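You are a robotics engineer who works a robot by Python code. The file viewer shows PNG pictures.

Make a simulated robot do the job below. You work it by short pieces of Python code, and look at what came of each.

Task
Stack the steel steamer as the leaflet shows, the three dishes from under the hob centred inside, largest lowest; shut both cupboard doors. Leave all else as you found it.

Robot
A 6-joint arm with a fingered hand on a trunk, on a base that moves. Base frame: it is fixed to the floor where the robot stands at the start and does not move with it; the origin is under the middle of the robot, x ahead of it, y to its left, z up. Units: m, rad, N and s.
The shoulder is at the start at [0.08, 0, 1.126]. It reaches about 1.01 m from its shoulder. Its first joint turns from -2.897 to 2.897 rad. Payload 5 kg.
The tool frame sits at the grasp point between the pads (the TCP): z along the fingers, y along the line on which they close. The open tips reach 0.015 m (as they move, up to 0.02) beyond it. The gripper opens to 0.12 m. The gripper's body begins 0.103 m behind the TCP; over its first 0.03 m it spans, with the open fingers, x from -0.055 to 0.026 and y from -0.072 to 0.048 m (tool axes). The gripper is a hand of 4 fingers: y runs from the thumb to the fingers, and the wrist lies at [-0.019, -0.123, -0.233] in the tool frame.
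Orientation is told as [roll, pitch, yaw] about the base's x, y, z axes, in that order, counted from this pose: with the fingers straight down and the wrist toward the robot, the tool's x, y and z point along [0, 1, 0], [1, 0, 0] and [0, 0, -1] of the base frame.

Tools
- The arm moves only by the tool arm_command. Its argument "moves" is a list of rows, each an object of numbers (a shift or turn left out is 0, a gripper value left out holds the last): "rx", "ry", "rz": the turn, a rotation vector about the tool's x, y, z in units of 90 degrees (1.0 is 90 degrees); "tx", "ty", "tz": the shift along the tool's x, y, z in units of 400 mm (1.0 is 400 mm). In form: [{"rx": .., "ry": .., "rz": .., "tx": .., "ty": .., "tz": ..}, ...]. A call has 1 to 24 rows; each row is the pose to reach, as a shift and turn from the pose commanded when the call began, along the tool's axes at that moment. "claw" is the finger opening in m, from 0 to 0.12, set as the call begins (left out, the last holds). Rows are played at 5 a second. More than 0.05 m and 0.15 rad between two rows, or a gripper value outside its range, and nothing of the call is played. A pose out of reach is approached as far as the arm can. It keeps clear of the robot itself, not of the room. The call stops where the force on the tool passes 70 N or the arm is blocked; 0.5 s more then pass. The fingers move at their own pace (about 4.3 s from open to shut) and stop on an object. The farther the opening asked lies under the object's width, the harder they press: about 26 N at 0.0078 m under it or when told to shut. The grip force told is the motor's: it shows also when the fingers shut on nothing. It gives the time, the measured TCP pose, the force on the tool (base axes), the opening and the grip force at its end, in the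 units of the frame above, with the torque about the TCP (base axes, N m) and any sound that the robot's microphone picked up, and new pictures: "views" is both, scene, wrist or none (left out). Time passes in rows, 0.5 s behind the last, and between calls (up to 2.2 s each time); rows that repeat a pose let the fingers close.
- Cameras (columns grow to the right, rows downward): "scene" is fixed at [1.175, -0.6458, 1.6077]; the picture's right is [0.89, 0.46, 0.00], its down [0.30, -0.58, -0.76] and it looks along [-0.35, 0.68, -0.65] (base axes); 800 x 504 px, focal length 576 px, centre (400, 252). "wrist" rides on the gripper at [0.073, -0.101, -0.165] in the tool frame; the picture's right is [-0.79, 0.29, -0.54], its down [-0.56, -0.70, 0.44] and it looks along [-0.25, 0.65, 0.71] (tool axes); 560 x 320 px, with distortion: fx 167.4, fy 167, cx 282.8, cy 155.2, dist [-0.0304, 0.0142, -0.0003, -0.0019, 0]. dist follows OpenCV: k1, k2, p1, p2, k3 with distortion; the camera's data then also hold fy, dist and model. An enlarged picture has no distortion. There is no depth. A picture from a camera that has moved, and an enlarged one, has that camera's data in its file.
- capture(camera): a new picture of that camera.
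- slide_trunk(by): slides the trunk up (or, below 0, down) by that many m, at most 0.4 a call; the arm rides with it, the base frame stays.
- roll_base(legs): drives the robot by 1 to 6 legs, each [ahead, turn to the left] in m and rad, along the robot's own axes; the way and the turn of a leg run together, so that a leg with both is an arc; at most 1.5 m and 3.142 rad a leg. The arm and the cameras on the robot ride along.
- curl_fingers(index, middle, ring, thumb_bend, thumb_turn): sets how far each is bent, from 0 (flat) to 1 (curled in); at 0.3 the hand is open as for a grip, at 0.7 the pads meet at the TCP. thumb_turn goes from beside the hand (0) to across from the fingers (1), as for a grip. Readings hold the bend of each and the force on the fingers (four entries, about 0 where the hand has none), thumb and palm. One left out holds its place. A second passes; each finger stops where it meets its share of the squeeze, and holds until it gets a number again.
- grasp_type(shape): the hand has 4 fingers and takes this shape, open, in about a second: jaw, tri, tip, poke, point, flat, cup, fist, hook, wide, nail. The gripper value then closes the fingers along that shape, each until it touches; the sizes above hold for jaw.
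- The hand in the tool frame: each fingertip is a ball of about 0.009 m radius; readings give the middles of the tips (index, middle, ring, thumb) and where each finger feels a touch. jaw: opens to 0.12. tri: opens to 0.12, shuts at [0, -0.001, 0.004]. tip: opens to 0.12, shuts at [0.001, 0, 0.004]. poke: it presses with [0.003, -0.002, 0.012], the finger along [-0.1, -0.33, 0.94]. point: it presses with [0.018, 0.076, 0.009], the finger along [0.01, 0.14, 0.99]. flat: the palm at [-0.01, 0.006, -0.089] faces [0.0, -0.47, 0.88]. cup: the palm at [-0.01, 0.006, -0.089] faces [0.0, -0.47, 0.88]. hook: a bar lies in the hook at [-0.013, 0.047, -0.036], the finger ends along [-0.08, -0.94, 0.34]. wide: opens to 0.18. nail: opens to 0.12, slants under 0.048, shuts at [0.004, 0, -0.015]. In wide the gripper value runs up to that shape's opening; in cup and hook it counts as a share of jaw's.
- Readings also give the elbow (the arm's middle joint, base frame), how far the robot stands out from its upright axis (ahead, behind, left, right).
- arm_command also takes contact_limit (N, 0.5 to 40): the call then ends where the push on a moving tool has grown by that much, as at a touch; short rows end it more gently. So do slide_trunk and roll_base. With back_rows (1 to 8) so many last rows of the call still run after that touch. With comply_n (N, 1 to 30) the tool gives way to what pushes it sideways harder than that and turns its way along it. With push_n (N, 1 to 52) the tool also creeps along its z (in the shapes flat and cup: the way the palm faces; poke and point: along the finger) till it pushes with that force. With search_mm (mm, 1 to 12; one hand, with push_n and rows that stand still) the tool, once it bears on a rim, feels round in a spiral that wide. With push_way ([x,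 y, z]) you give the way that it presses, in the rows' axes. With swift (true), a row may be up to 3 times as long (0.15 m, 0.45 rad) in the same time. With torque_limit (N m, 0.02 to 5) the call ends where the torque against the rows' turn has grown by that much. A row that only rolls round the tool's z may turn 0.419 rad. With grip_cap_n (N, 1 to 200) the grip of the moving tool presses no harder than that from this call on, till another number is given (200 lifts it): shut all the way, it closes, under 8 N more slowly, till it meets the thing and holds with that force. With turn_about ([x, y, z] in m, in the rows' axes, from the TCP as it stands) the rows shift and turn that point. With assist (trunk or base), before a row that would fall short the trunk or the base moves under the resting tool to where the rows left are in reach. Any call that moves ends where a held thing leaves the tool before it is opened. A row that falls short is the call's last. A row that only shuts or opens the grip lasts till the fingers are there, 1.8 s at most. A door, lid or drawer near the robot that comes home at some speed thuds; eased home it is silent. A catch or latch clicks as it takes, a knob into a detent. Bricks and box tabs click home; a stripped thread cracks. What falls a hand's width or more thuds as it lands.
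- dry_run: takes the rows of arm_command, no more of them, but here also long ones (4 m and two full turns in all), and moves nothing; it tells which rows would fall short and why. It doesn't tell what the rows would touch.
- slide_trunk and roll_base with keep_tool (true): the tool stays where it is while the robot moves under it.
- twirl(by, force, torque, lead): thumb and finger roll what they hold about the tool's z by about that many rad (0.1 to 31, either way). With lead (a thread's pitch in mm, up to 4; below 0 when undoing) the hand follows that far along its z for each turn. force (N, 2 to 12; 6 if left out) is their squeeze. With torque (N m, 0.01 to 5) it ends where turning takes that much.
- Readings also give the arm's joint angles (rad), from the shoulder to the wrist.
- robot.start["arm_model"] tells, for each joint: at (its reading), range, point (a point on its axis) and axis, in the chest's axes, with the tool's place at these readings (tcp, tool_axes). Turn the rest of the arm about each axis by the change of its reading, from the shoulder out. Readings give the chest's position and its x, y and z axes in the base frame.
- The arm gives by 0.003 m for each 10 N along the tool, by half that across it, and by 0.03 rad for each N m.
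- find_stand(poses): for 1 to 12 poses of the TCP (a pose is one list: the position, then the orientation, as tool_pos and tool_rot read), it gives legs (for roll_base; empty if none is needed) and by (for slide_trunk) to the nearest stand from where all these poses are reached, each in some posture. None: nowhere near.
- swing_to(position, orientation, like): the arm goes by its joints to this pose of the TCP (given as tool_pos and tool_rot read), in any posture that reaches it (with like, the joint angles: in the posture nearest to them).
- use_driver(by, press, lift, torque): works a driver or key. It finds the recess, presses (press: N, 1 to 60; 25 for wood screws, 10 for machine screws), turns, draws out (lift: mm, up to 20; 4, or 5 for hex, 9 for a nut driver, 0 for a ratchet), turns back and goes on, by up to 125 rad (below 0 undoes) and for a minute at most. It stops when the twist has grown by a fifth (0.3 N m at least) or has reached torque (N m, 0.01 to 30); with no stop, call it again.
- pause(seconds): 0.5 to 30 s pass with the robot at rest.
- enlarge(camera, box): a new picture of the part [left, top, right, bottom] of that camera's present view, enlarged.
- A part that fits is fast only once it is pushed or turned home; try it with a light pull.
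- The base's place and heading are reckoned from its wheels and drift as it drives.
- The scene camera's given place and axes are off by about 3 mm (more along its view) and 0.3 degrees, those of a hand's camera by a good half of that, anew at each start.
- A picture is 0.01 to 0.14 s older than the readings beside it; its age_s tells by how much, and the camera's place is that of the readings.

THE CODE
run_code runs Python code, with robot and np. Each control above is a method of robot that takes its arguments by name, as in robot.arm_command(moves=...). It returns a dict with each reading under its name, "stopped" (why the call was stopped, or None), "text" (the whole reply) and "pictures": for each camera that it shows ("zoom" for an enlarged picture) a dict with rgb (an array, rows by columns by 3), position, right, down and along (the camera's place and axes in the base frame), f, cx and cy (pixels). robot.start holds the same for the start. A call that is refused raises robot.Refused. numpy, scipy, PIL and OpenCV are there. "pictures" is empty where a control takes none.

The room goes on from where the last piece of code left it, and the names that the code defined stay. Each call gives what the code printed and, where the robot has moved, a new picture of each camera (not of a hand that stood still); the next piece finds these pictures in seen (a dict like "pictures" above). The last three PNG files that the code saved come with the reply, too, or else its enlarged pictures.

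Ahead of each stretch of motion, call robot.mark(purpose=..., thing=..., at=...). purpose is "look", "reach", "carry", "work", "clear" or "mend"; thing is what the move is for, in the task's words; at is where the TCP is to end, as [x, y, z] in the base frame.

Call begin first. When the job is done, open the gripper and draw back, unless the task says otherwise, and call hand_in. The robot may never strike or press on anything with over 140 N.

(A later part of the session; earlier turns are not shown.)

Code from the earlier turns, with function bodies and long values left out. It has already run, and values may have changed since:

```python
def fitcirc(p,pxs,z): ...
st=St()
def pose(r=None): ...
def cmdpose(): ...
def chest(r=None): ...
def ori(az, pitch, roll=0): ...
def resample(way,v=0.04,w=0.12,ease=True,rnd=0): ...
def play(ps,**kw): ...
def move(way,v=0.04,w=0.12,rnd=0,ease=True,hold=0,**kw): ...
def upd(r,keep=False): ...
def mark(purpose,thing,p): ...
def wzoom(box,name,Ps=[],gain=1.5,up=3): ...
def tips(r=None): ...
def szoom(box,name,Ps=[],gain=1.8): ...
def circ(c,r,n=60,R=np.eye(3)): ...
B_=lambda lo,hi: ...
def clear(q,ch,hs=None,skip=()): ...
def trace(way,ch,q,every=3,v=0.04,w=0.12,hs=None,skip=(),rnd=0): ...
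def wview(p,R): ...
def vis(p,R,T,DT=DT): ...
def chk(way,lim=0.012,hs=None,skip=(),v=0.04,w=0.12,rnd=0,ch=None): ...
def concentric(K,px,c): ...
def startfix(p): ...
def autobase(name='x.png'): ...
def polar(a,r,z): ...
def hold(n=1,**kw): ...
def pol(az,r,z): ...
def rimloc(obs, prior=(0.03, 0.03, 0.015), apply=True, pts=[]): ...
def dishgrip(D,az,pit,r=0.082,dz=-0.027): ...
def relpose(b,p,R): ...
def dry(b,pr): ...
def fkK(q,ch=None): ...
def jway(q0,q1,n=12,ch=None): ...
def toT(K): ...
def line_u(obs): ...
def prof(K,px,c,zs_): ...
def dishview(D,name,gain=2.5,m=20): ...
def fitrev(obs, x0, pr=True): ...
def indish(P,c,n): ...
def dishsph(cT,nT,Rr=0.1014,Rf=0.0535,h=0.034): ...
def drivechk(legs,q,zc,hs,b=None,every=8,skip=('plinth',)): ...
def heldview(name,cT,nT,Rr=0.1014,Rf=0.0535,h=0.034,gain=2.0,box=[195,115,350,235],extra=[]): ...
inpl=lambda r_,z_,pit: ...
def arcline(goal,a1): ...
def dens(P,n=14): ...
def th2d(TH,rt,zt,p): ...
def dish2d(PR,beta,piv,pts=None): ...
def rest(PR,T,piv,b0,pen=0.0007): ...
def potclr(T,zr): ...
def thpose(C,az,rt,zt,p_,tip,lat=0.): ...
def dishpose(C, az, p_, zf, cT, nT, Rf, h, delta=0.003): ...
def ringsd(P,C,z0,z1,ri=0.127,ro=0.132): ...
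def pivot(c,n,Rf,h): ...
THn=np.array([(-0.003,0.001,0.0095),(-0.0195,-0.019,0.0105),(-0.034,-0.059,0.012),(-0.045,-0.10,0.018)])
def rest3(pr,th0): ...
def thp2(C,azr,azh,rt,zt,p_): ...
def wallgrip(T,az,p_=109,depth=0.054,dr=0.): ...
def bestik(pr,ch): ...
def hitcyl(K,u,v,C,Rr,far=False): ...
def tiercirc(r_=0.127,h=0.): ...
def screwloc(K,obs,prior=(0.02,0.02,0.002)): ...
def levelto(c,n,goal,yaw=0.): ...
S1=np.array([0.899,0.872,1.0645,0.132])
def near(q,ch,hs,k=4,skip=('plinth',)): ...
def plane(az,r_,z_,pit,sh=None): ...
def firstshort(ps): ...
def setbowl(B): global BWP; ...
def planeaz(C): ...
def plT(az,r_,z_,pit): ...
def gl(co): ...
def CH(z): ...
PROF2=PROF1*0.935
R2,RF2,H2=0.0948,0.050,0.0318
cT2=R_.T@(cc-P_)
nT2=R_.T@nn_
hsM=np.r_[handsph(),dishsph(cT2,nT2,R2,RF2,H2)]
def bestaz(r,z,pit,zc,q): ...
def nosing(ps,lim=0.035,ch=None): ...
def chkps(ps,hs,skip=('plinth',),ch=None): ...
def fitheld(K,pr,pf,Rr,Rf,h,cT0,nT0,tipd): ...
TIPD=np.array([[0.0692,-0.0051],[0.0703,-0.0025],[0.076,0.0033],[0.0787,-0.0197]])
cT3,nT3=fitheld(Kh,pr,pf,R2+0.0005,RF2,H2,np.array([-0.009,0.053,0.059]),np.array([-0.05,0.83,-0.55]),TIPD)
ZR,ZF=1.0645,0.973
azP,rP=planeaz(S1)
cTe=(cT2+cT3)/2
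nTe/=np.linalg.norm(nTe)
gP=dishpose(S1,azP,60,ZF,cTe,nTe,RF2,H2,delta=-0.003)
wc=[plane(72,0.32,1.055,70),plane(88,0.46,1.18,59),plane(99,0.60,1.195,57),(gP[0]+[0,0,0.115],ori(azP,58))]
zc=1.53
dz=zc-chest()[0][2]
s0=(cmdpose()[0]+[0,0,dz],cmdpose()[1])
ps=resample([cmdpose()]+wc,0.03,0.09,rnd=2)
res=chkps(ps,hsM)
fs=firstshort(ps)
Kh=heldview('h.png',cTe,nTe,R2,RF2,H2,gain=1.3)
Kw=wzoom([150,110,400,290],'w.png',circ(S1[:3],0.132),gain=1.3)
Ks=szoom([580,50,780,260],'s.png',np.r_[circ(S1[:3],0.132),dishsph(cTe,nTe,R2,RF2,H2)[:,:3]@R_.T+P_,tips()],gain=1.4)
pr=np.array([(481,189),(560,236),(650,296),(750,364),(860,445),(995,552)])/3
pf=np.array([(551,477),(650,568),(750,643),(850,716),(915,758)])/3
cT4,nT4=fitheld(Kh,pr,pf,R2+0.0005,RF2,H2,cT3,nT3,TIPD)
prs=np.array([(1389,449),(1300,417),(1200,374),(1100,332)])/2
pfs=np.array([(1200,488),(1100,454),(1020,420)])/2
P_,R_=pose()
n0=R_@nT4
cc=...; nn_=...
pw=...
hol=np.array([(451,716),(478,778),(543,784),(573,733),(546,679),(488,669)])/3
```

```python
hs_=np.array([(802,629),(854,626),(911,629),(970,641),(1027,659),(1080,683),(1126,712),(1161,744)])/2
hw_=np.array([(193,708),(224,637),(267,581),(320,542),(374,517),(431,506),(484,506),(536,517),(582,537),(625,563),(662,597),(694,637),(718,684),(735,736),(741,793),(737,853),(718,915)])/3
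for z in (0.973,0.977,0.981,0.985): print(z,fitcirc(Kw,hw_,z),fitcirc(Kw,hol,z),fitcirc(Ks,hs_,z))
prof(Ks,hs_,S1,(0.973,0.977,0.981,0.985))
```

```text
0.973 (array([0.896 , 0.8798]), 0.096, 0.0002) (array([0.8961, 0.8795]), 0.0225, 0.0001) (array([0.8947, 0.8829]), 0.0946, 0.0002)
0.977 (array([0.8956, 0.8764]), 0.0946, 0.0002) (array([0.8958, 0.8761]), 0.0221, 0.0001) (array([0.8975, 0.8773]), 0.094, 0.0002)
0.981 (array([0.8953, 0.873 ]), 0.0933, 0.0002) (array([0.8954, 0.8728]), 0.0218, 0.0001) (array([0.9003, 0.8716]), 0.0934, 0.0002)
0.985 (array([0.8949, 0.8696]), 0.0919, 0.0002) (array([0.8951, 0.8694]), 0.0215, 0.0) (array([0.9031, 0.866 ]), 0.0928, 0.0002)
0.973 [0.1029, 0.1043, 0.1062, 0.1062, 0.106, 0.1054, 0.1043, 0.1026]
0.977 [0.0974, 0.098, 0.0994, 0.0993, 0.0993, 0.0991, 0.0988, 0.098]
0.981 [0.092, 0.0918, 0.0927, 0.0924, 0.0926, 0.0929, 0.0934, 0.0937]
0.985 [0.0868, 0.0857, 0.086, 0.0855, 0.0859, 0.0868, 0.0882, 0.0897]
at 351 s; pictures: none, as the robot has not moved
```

```python
ZF=0.9815;C1=np.array([0.8965,0.8725,1.0645,0.132]);azP,rP=planeaz(C1)
gP=dishpose(C1,azP,58,ZF,cT4,nT4,RF2,H2,delta=-0.002)
thT=np.array(st.r['fingertips'][3]);th0=gP[0]+gP[1]@thT
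e_=np.array([np.cos(np.radians(azP)),np.sin(np.radians(azP))]);l_=np.array([-e_[1],e_[0]])
rt0=-(th0[:2]-C1[:2])@e_;lat0=(th0[:2]-C1[:2])@l_;print(gP[0],th0,rt0,lat0,potclr(th2d(THn,rt0,th0[2],58),ZR))
seq=[]
for be,p_ in ((22,67),(17,75)):
    rt,zt=dish2d(PROF2,be,(-RF2+0.002,ZF),[[0.0787,-0.0197]])[0];seq.append(thpose(C1,azP,rt,zt,p_,thT,lat0));print(be,p_,rt,zt,potclr(th2d(THn,rt,zt,p_),ZR))
move([(gP[0]+[0,0,0.012],gP[1])],v=0.02,ease=True)
move([gP],v=0.004,ease=False)
Kh=heldview('h.png',cT4,nT4,R2,RF2,H2,gain=1.3,box=[165,100,385,260],extra=circ(C1[:3],0.132))
P_,R_=pose()
Ks=szoom([600,90,780,260],'s.png',np.r_[dishsph(cT4,nT4,R2,RF2,H2)[:,:3]@R_.T+P_,tips()],gain=1.4)
```

```text
[0.908  0.8187 1.058 ] [0.9077 0.8148 1.0536] 0.05876141254238273 0.001273265659026349 0.013
22 67 0.06682043000507493 1.0409299500226923 0.0076
17 75 0.07156316503935395 1.0306965412607656 0.0057
t 353.1 stop None TCP [0.9091 0.8199 1.0719] z [-0.1066  0.5204 -0.8473] y [-0.1747  0.8291  0.5312]
 F [-0.3  0.3 -3. ] T [-0.16 -0.08  0.  ] gap 0.0079 grip 25.9 ff [17.4, 4.0, 2.6, 0.0, 24.0, 0.0] bend [0.7, 0.69, 0.68, 0.72, 1.0]
 q [-1.761, 0.227, 0.0, 1.642, -0.014, -0.663, 0.01] chest z 1.5288 base [0.9941 0.1402 0.0194]
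  | touch: [[0.0103, 0.0069, 0.0011], [-0.0134, 0.0057, 0.001], [-0.037, 0.0069, -0.0006], [0.0009, -0.0003, 0.0046]]
  | joints allow a turn about the tool's z of: [2.793, -2.967]
t 354.1 stop None TCP [0.9084 0.8184 1.0595] z [-0.1066  0.5204 -0.8473] y [-0.1747  0.8291  0.5312]
 F [ 0.   0.4 -2.9] T [-0.19 -0.03  0.  ] gap 0.0079 grip 26.0 ff [17.5, 4.3, 2.7, 0.1, 24.4, 0.0] bend [0.7, 0.69, 0.68, 0.72, 1.0]
 q [-1.761, 0.22, 0.0, 1.614, -0.014, -0.628, 0.012] chest z 1.5288 base [0.9941 0.1402 0.0194]
  | touch: [[0.0096, 0.0074, 0.0013], [-0.0131, 0.0057, 0.0008], [-0.0373, 0.0071, 0.0002], [0.0011, 0.0, 0.0044]]
  | joints allow a turn about the tool's z of: [2.793, -2.967]
at 354 s; pictures: scene, wrist, h.png, s.png
```

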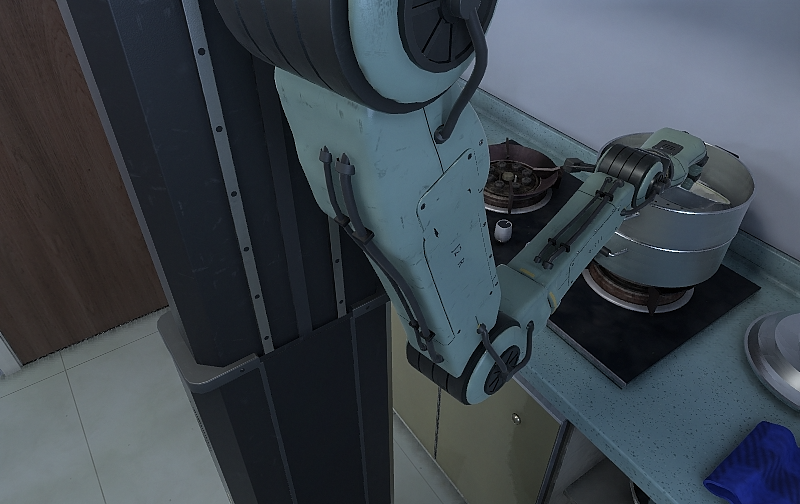

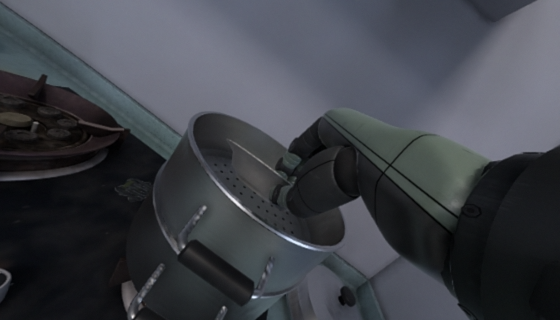

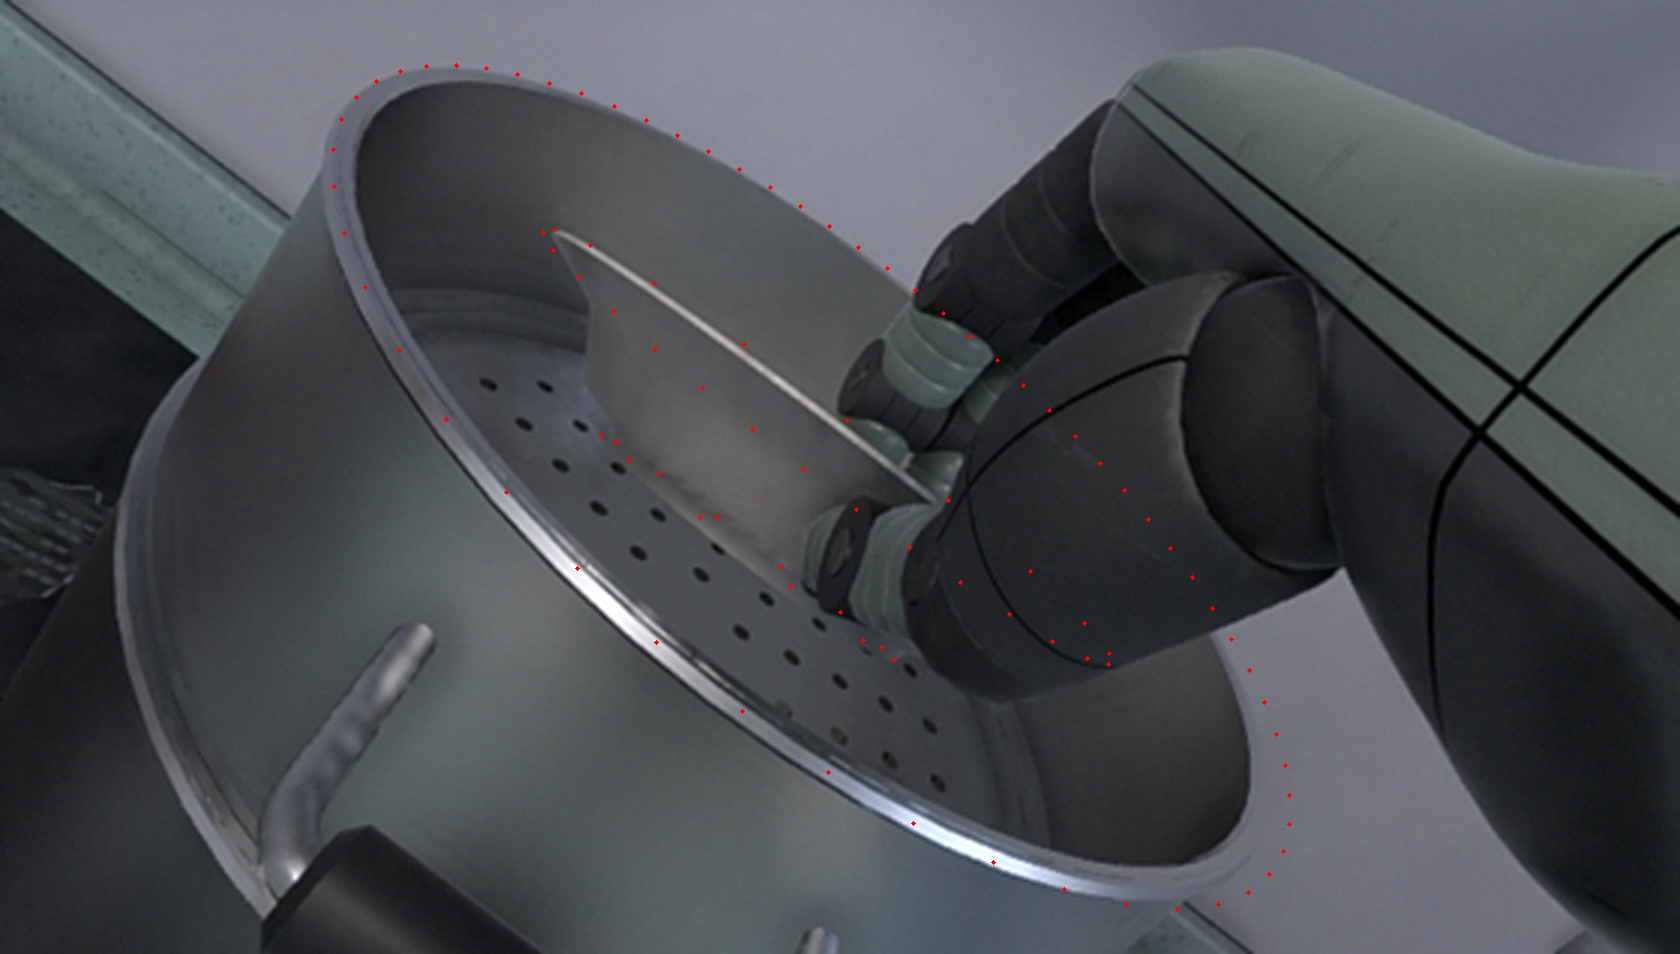

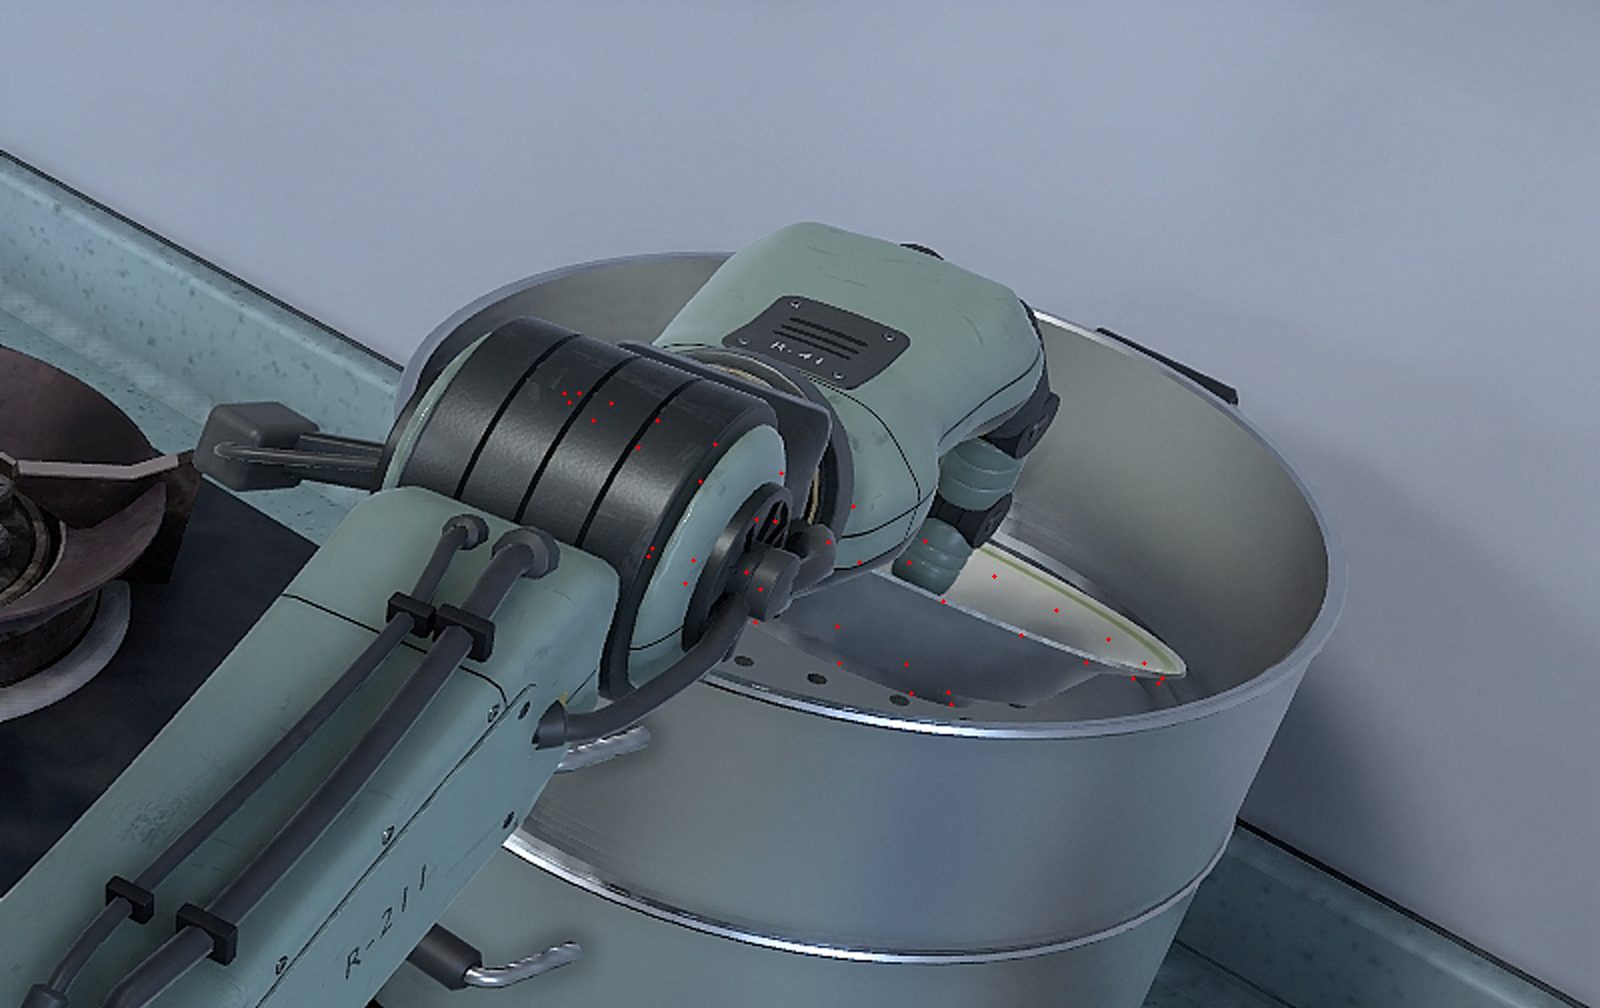

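```python
seq=[]
for be,p_ in ((25,60),(21.5,67),(17,75)):
    rt,zt=dish2d(PROF2,be,(-RF2+0.002,ZF),[[0.0787,-0.0197]])[0];seq.append(thpose(C1,azP,rt,zt,p_,thT,lat0+0.002))
move(seq,v=0.006,w=0.05)
print(st.r['fingertips'],tips())
Kh=wzoom([165,100,385,260],'h.png',circ(C1[:3],0.132),gain=1.3)
Ks=szoom([600,90,780,260],'s.png',tips(),gain=1.4)
```

```text
t 356.0 stop None TCP [0.9106 0.8076 1.0393] z [-0.0565  0.2793 -0.9585] y [-0.1967  0.9381  0.285 ]
 F [ 1.4 -0.1  4.4] T [ 0.53 -0.08 -0.19] gap 0.0094 grip 25.9 ff [17.3, 2.5, 7.0, 0.0, 22.7, 0.0] bend [0.71, 0.7, 0.69, 0.72, 1.0]
 q [-1.765, 0.318, 0.0, 1.583, -0.014, -0.967, 0.012] chest z 1.5298 base [0.9941 0.1402 0.0194]
  | touch: [[0.0096, 0.0046, 0.0023], [-0.0133, 0.0048, 0.0015], [-0.0392, 0.0087, 0.0067], [0.0, -0.0076, -0.0148]]
  | joints allow a turn about the tool's z of: [2.443, -2.094]
[[0.0081, 0.0097, 0.0025], [-0.0133, 0.0103, 0.0025], [-0.035, 0.0133, -0.0024], [0.0001, -0.0082, 0.0017]] [[0.9006 0.8157 1.0397]
 [0.9214 0.8206 1.0399]
 [0.9424 0.8265 1.0455]
 [0.912  0.8003 1.0353]]
at 356 s; pictures: scene, wrist, h.png, s.png
```

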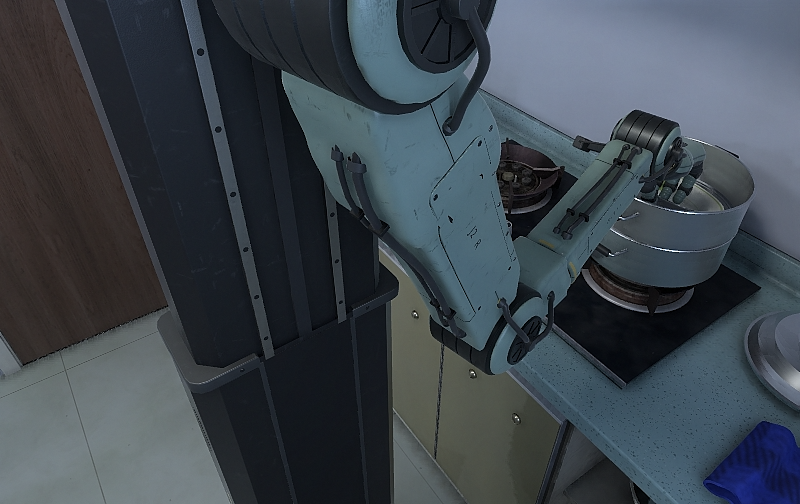

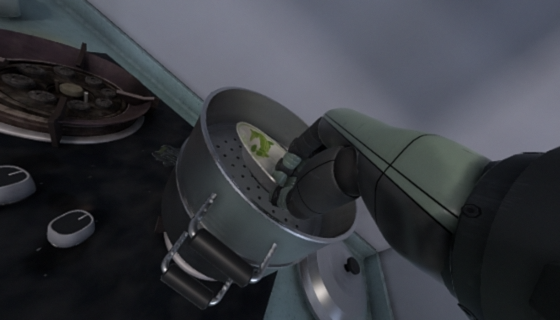

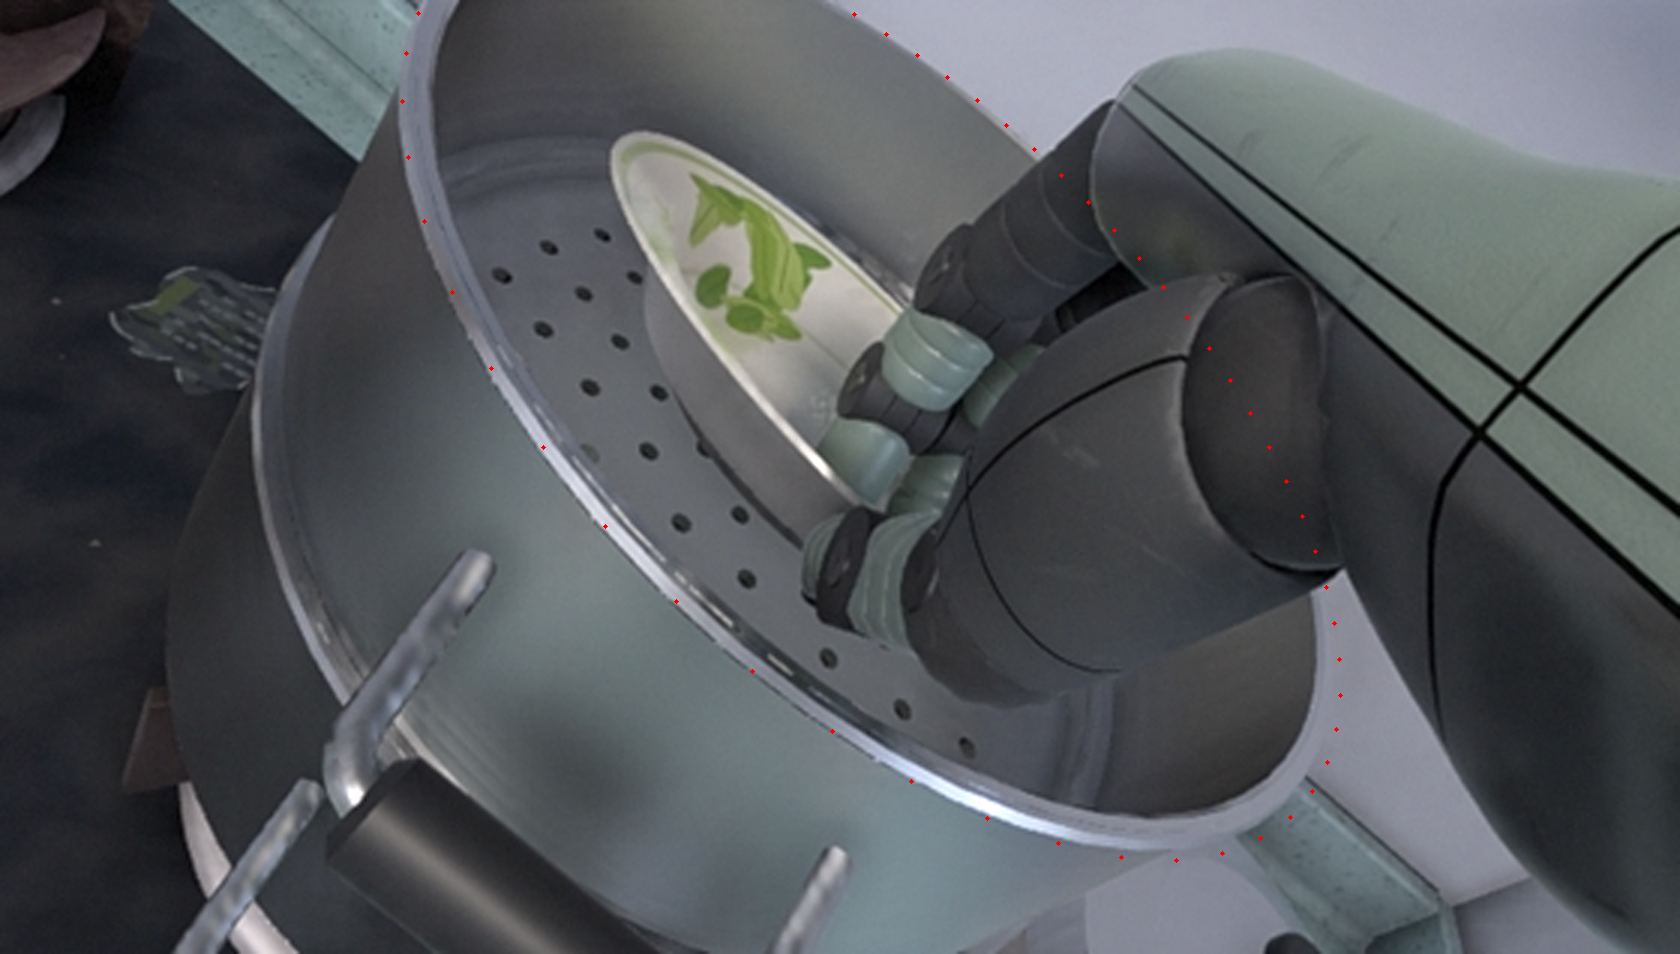

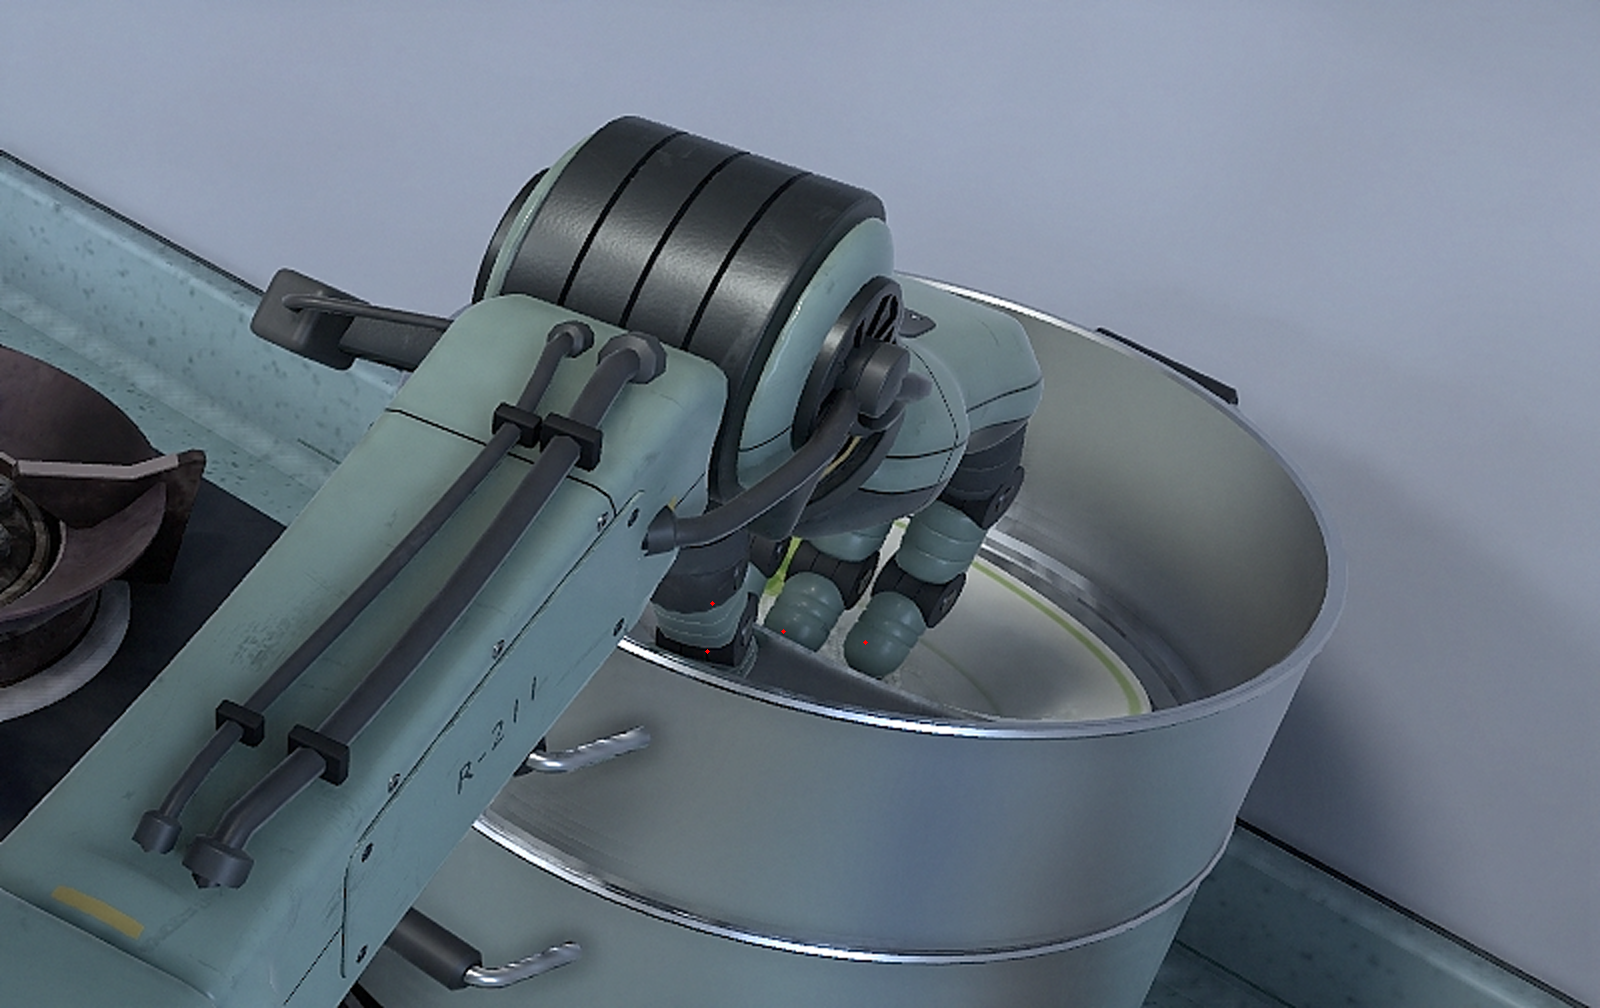

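```python
pr=np.array([(640,130),(615,143),(611,175),(632,232),(680,312),(740,394),(800,460),(850,505),(700,148),(780,198),(850,254),(905,305)])/3
prs=np.array([(985,551),(1050,590),(1105,638),(1138,680),(1151,708),(760,625),(830,660),(900,692),(990,718)])/2
def shiftK(K,d): K=dict(K);K['position']=K['position']+np.array(d);return K
dS=np.array([-0.004,0.0,0.0])
cc,nn_=fitrev([(Kh,pr,R2+0.0005,0)],[0.895,0.885,1.03,0,0.35]);print(pivot(cc,nn_,RF2,H2),indish(tips(),cc,nn_))
cc,nn_=fitrev([(Ks,prs,R2+0.0005,0)],[0.895,0.885,1.03,0,0.35]);print(pivot(cc,nn_,RF2,H2))
cc,nn_=fitrev([(Kh,pr,R2+0.0005,0),(shiftK(Ks,dS),prs,R2+0.0005,0)],[0.895,0.885,1.03,0,0.35]);print(pivot(cc,nn_,RF2,H2),indish(tips(),cc,nn_))
pw=np.array([(416,12),(398,100),(420,222),(487,370),(600,528),(750,674),(910,785),(1060,838),(1175,850),(1260,826),(1320,755),(1338,670),(1325,590),(1030,152),(945,80),(850,15)])/3
fitrev([(Kh,pw,0.132,0)],[0.899,0.872,1.0645,0,0]);
```

```text
centre [0.8994 0.8886 1.022 ] tilt 17.5 toward 79 rms mm 0.26 sd [0.0026 0.0094 0.0061 0.0073 0.0103]
(array([0.9065, 0.9261, 0.9766]), array([0.8972, 0.877 , 0.9766])) [[ 0.0749 -0.0046]
 [ 0.0736 -0.0018]
 [ 0.0788  0.0064]
 [ 0.0893 -0.0127]]
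centre [0.9213 0.8281 1.0639] tilt 19.4 toward 77 rms mm 0.49 sd [0.0281 0.0736 0.0481 0.0084 0.02  ]
(array([0.9293, 0.8637, 1.0172]), array([0.9183, 0.815 , 1.0172]))
centre [0.9073 0.8571 1.0428] tilt 18.9 toward 82 rms mm 0.98 sd [0.001  0.0029 0.0019 0.0021 0.0021]
(array([0.9122, 0.8938, 0.9965]), array([0.9056, 0.8442, 0.9965])) [[ 0.0387 -0.0166]
 [ 0.0367 -0.0139]
 [ 0.0462 -0.0058]
 [ 0.0517 -0.0251]]
centre [0.8957 0.8738 1.0629] tilt 0.6 toward -158 rms mm 0.51 sd [0.0002 0.0003 0.0003 0.0025 0.0022]
at 356 s; pictures: none, as the robot has not moved
```

```python
upd(robot.curl_fingers(index=.1,middle=.1,ring=.1,thumb_bend=.69),keep=True)
print(st.r['fingertips'],tips())
Kh=wzoom([165,85,385,245],'h.png',circ(C1[:3],0.132),gain=1.3)
Ks=szoom([600,90,780,260],'s.png',tips(),gain=1.4)
```

```text
t 357.2 stop None TCP [0.9084 0.8061 1.0353] z [-0.0524  0.2537 -0.9659] y [-0.1991  0.9451  0.259 ]
 F [ 0.6 -0.8 -0.6] T [ 0.02 -0.01 -0.01] gap 0.0314 grip 0.4 ff [0.1, 0.1, 0.1, 0.1, 1.0, 0.0] bend [0.42, 0.4, 0.39, 0.79, 1.0]
 q [-1.765, 0.326, 0.0, 1.573, -0.009, -0.991, 0.01] chest z 1.5299 base [0.9941 0.1402 0.0194]
  | mean force: [0.16, -0.17, -0.04]
  | touch: [-, -, -, [0.0041, 0.0106, -0.0067]]
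[[0.0098, 0.0499, 0.0068], [-0.0091, 0.0527, 0.0092], [-0.0346, 0.0557, 0.0018], [0.0039, 0.0047, -0.0009]] [[0.8885 0.853  1.0416]
 [0.9064 0.8601 1.0401]
 [0.9311 0.8663 1.048 ]
 [0.9037 0.8095 1.0374]]
at 357 s; pictures: scene, wrist, h.png, s.png
```

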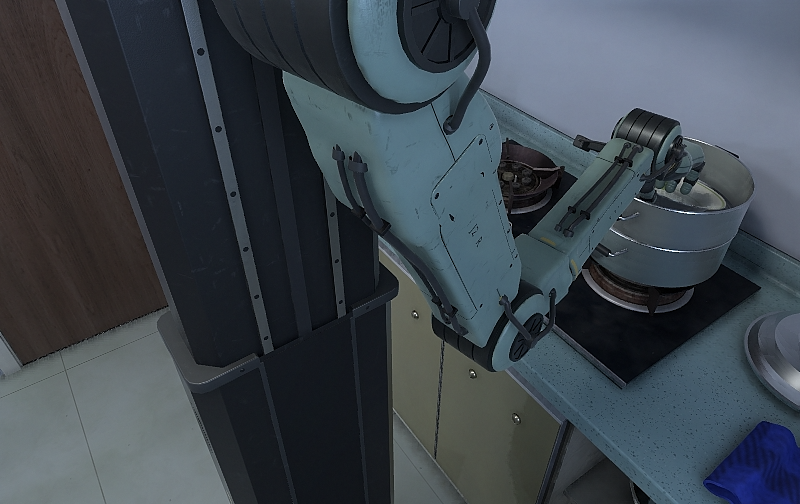

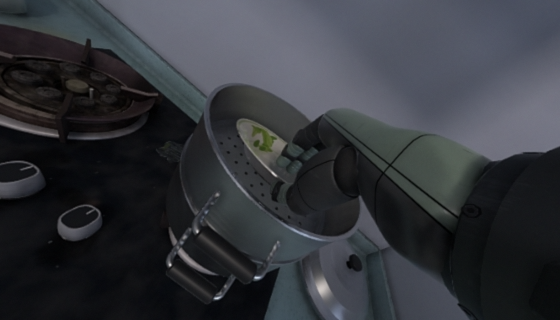

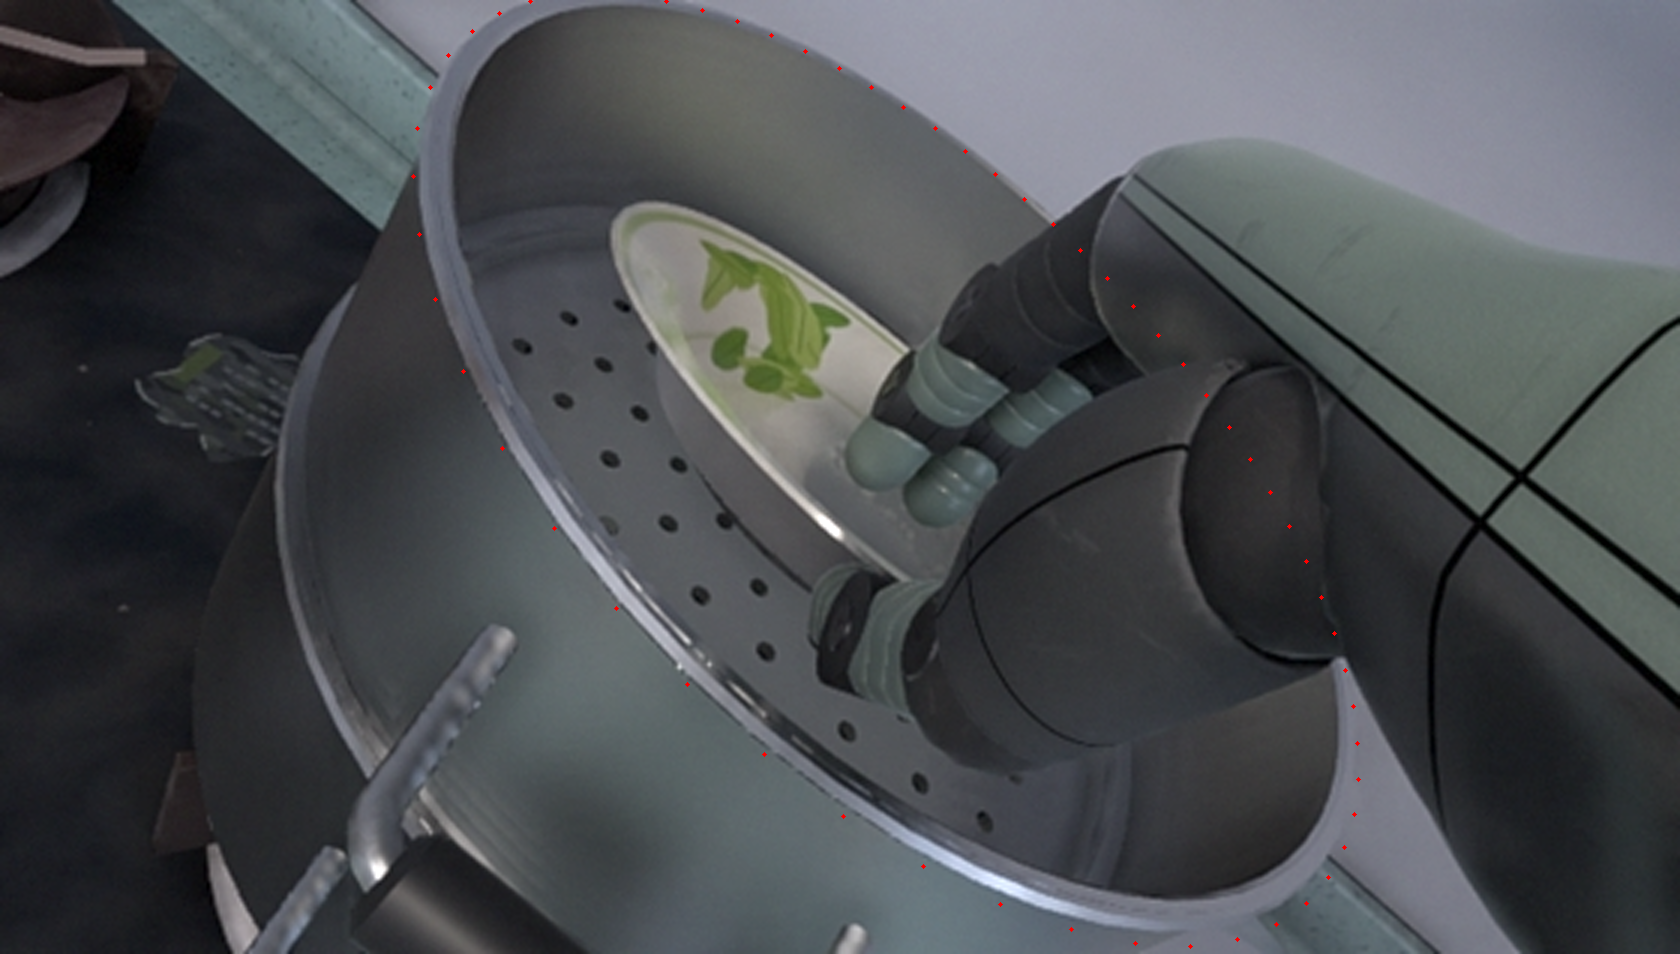

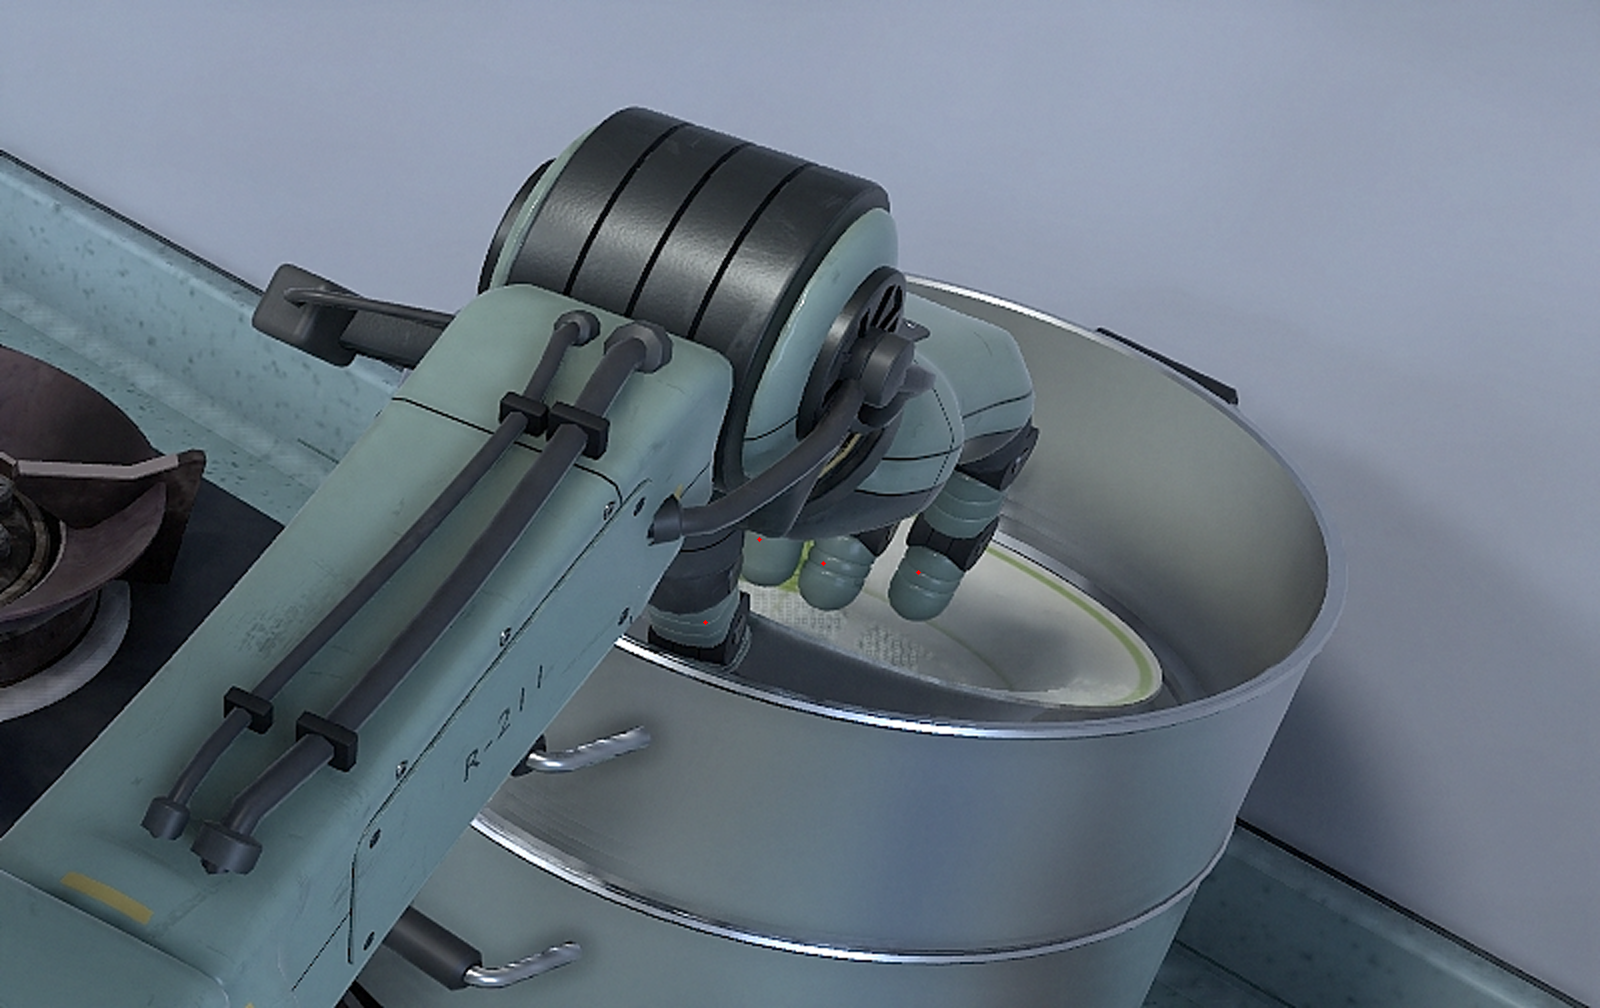

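```python
rr=robot.capture(camera='wrist');print([k for k in rr if k not in('pictures','text')])
if 'fingertips' in rr: upd(rr,keep=True);print(st.r['fingertips'],tips())
Kh=wzoom([165,85,385,245],'h.png',circ(C1[:3],0.132),gain=1.3)
Ks=szoom([600,90,780,260],'s.png',tips(),gain=1.4)
```

```text
['stopped', 'taken']
at 357 s; pictures: h.png, s.png
```

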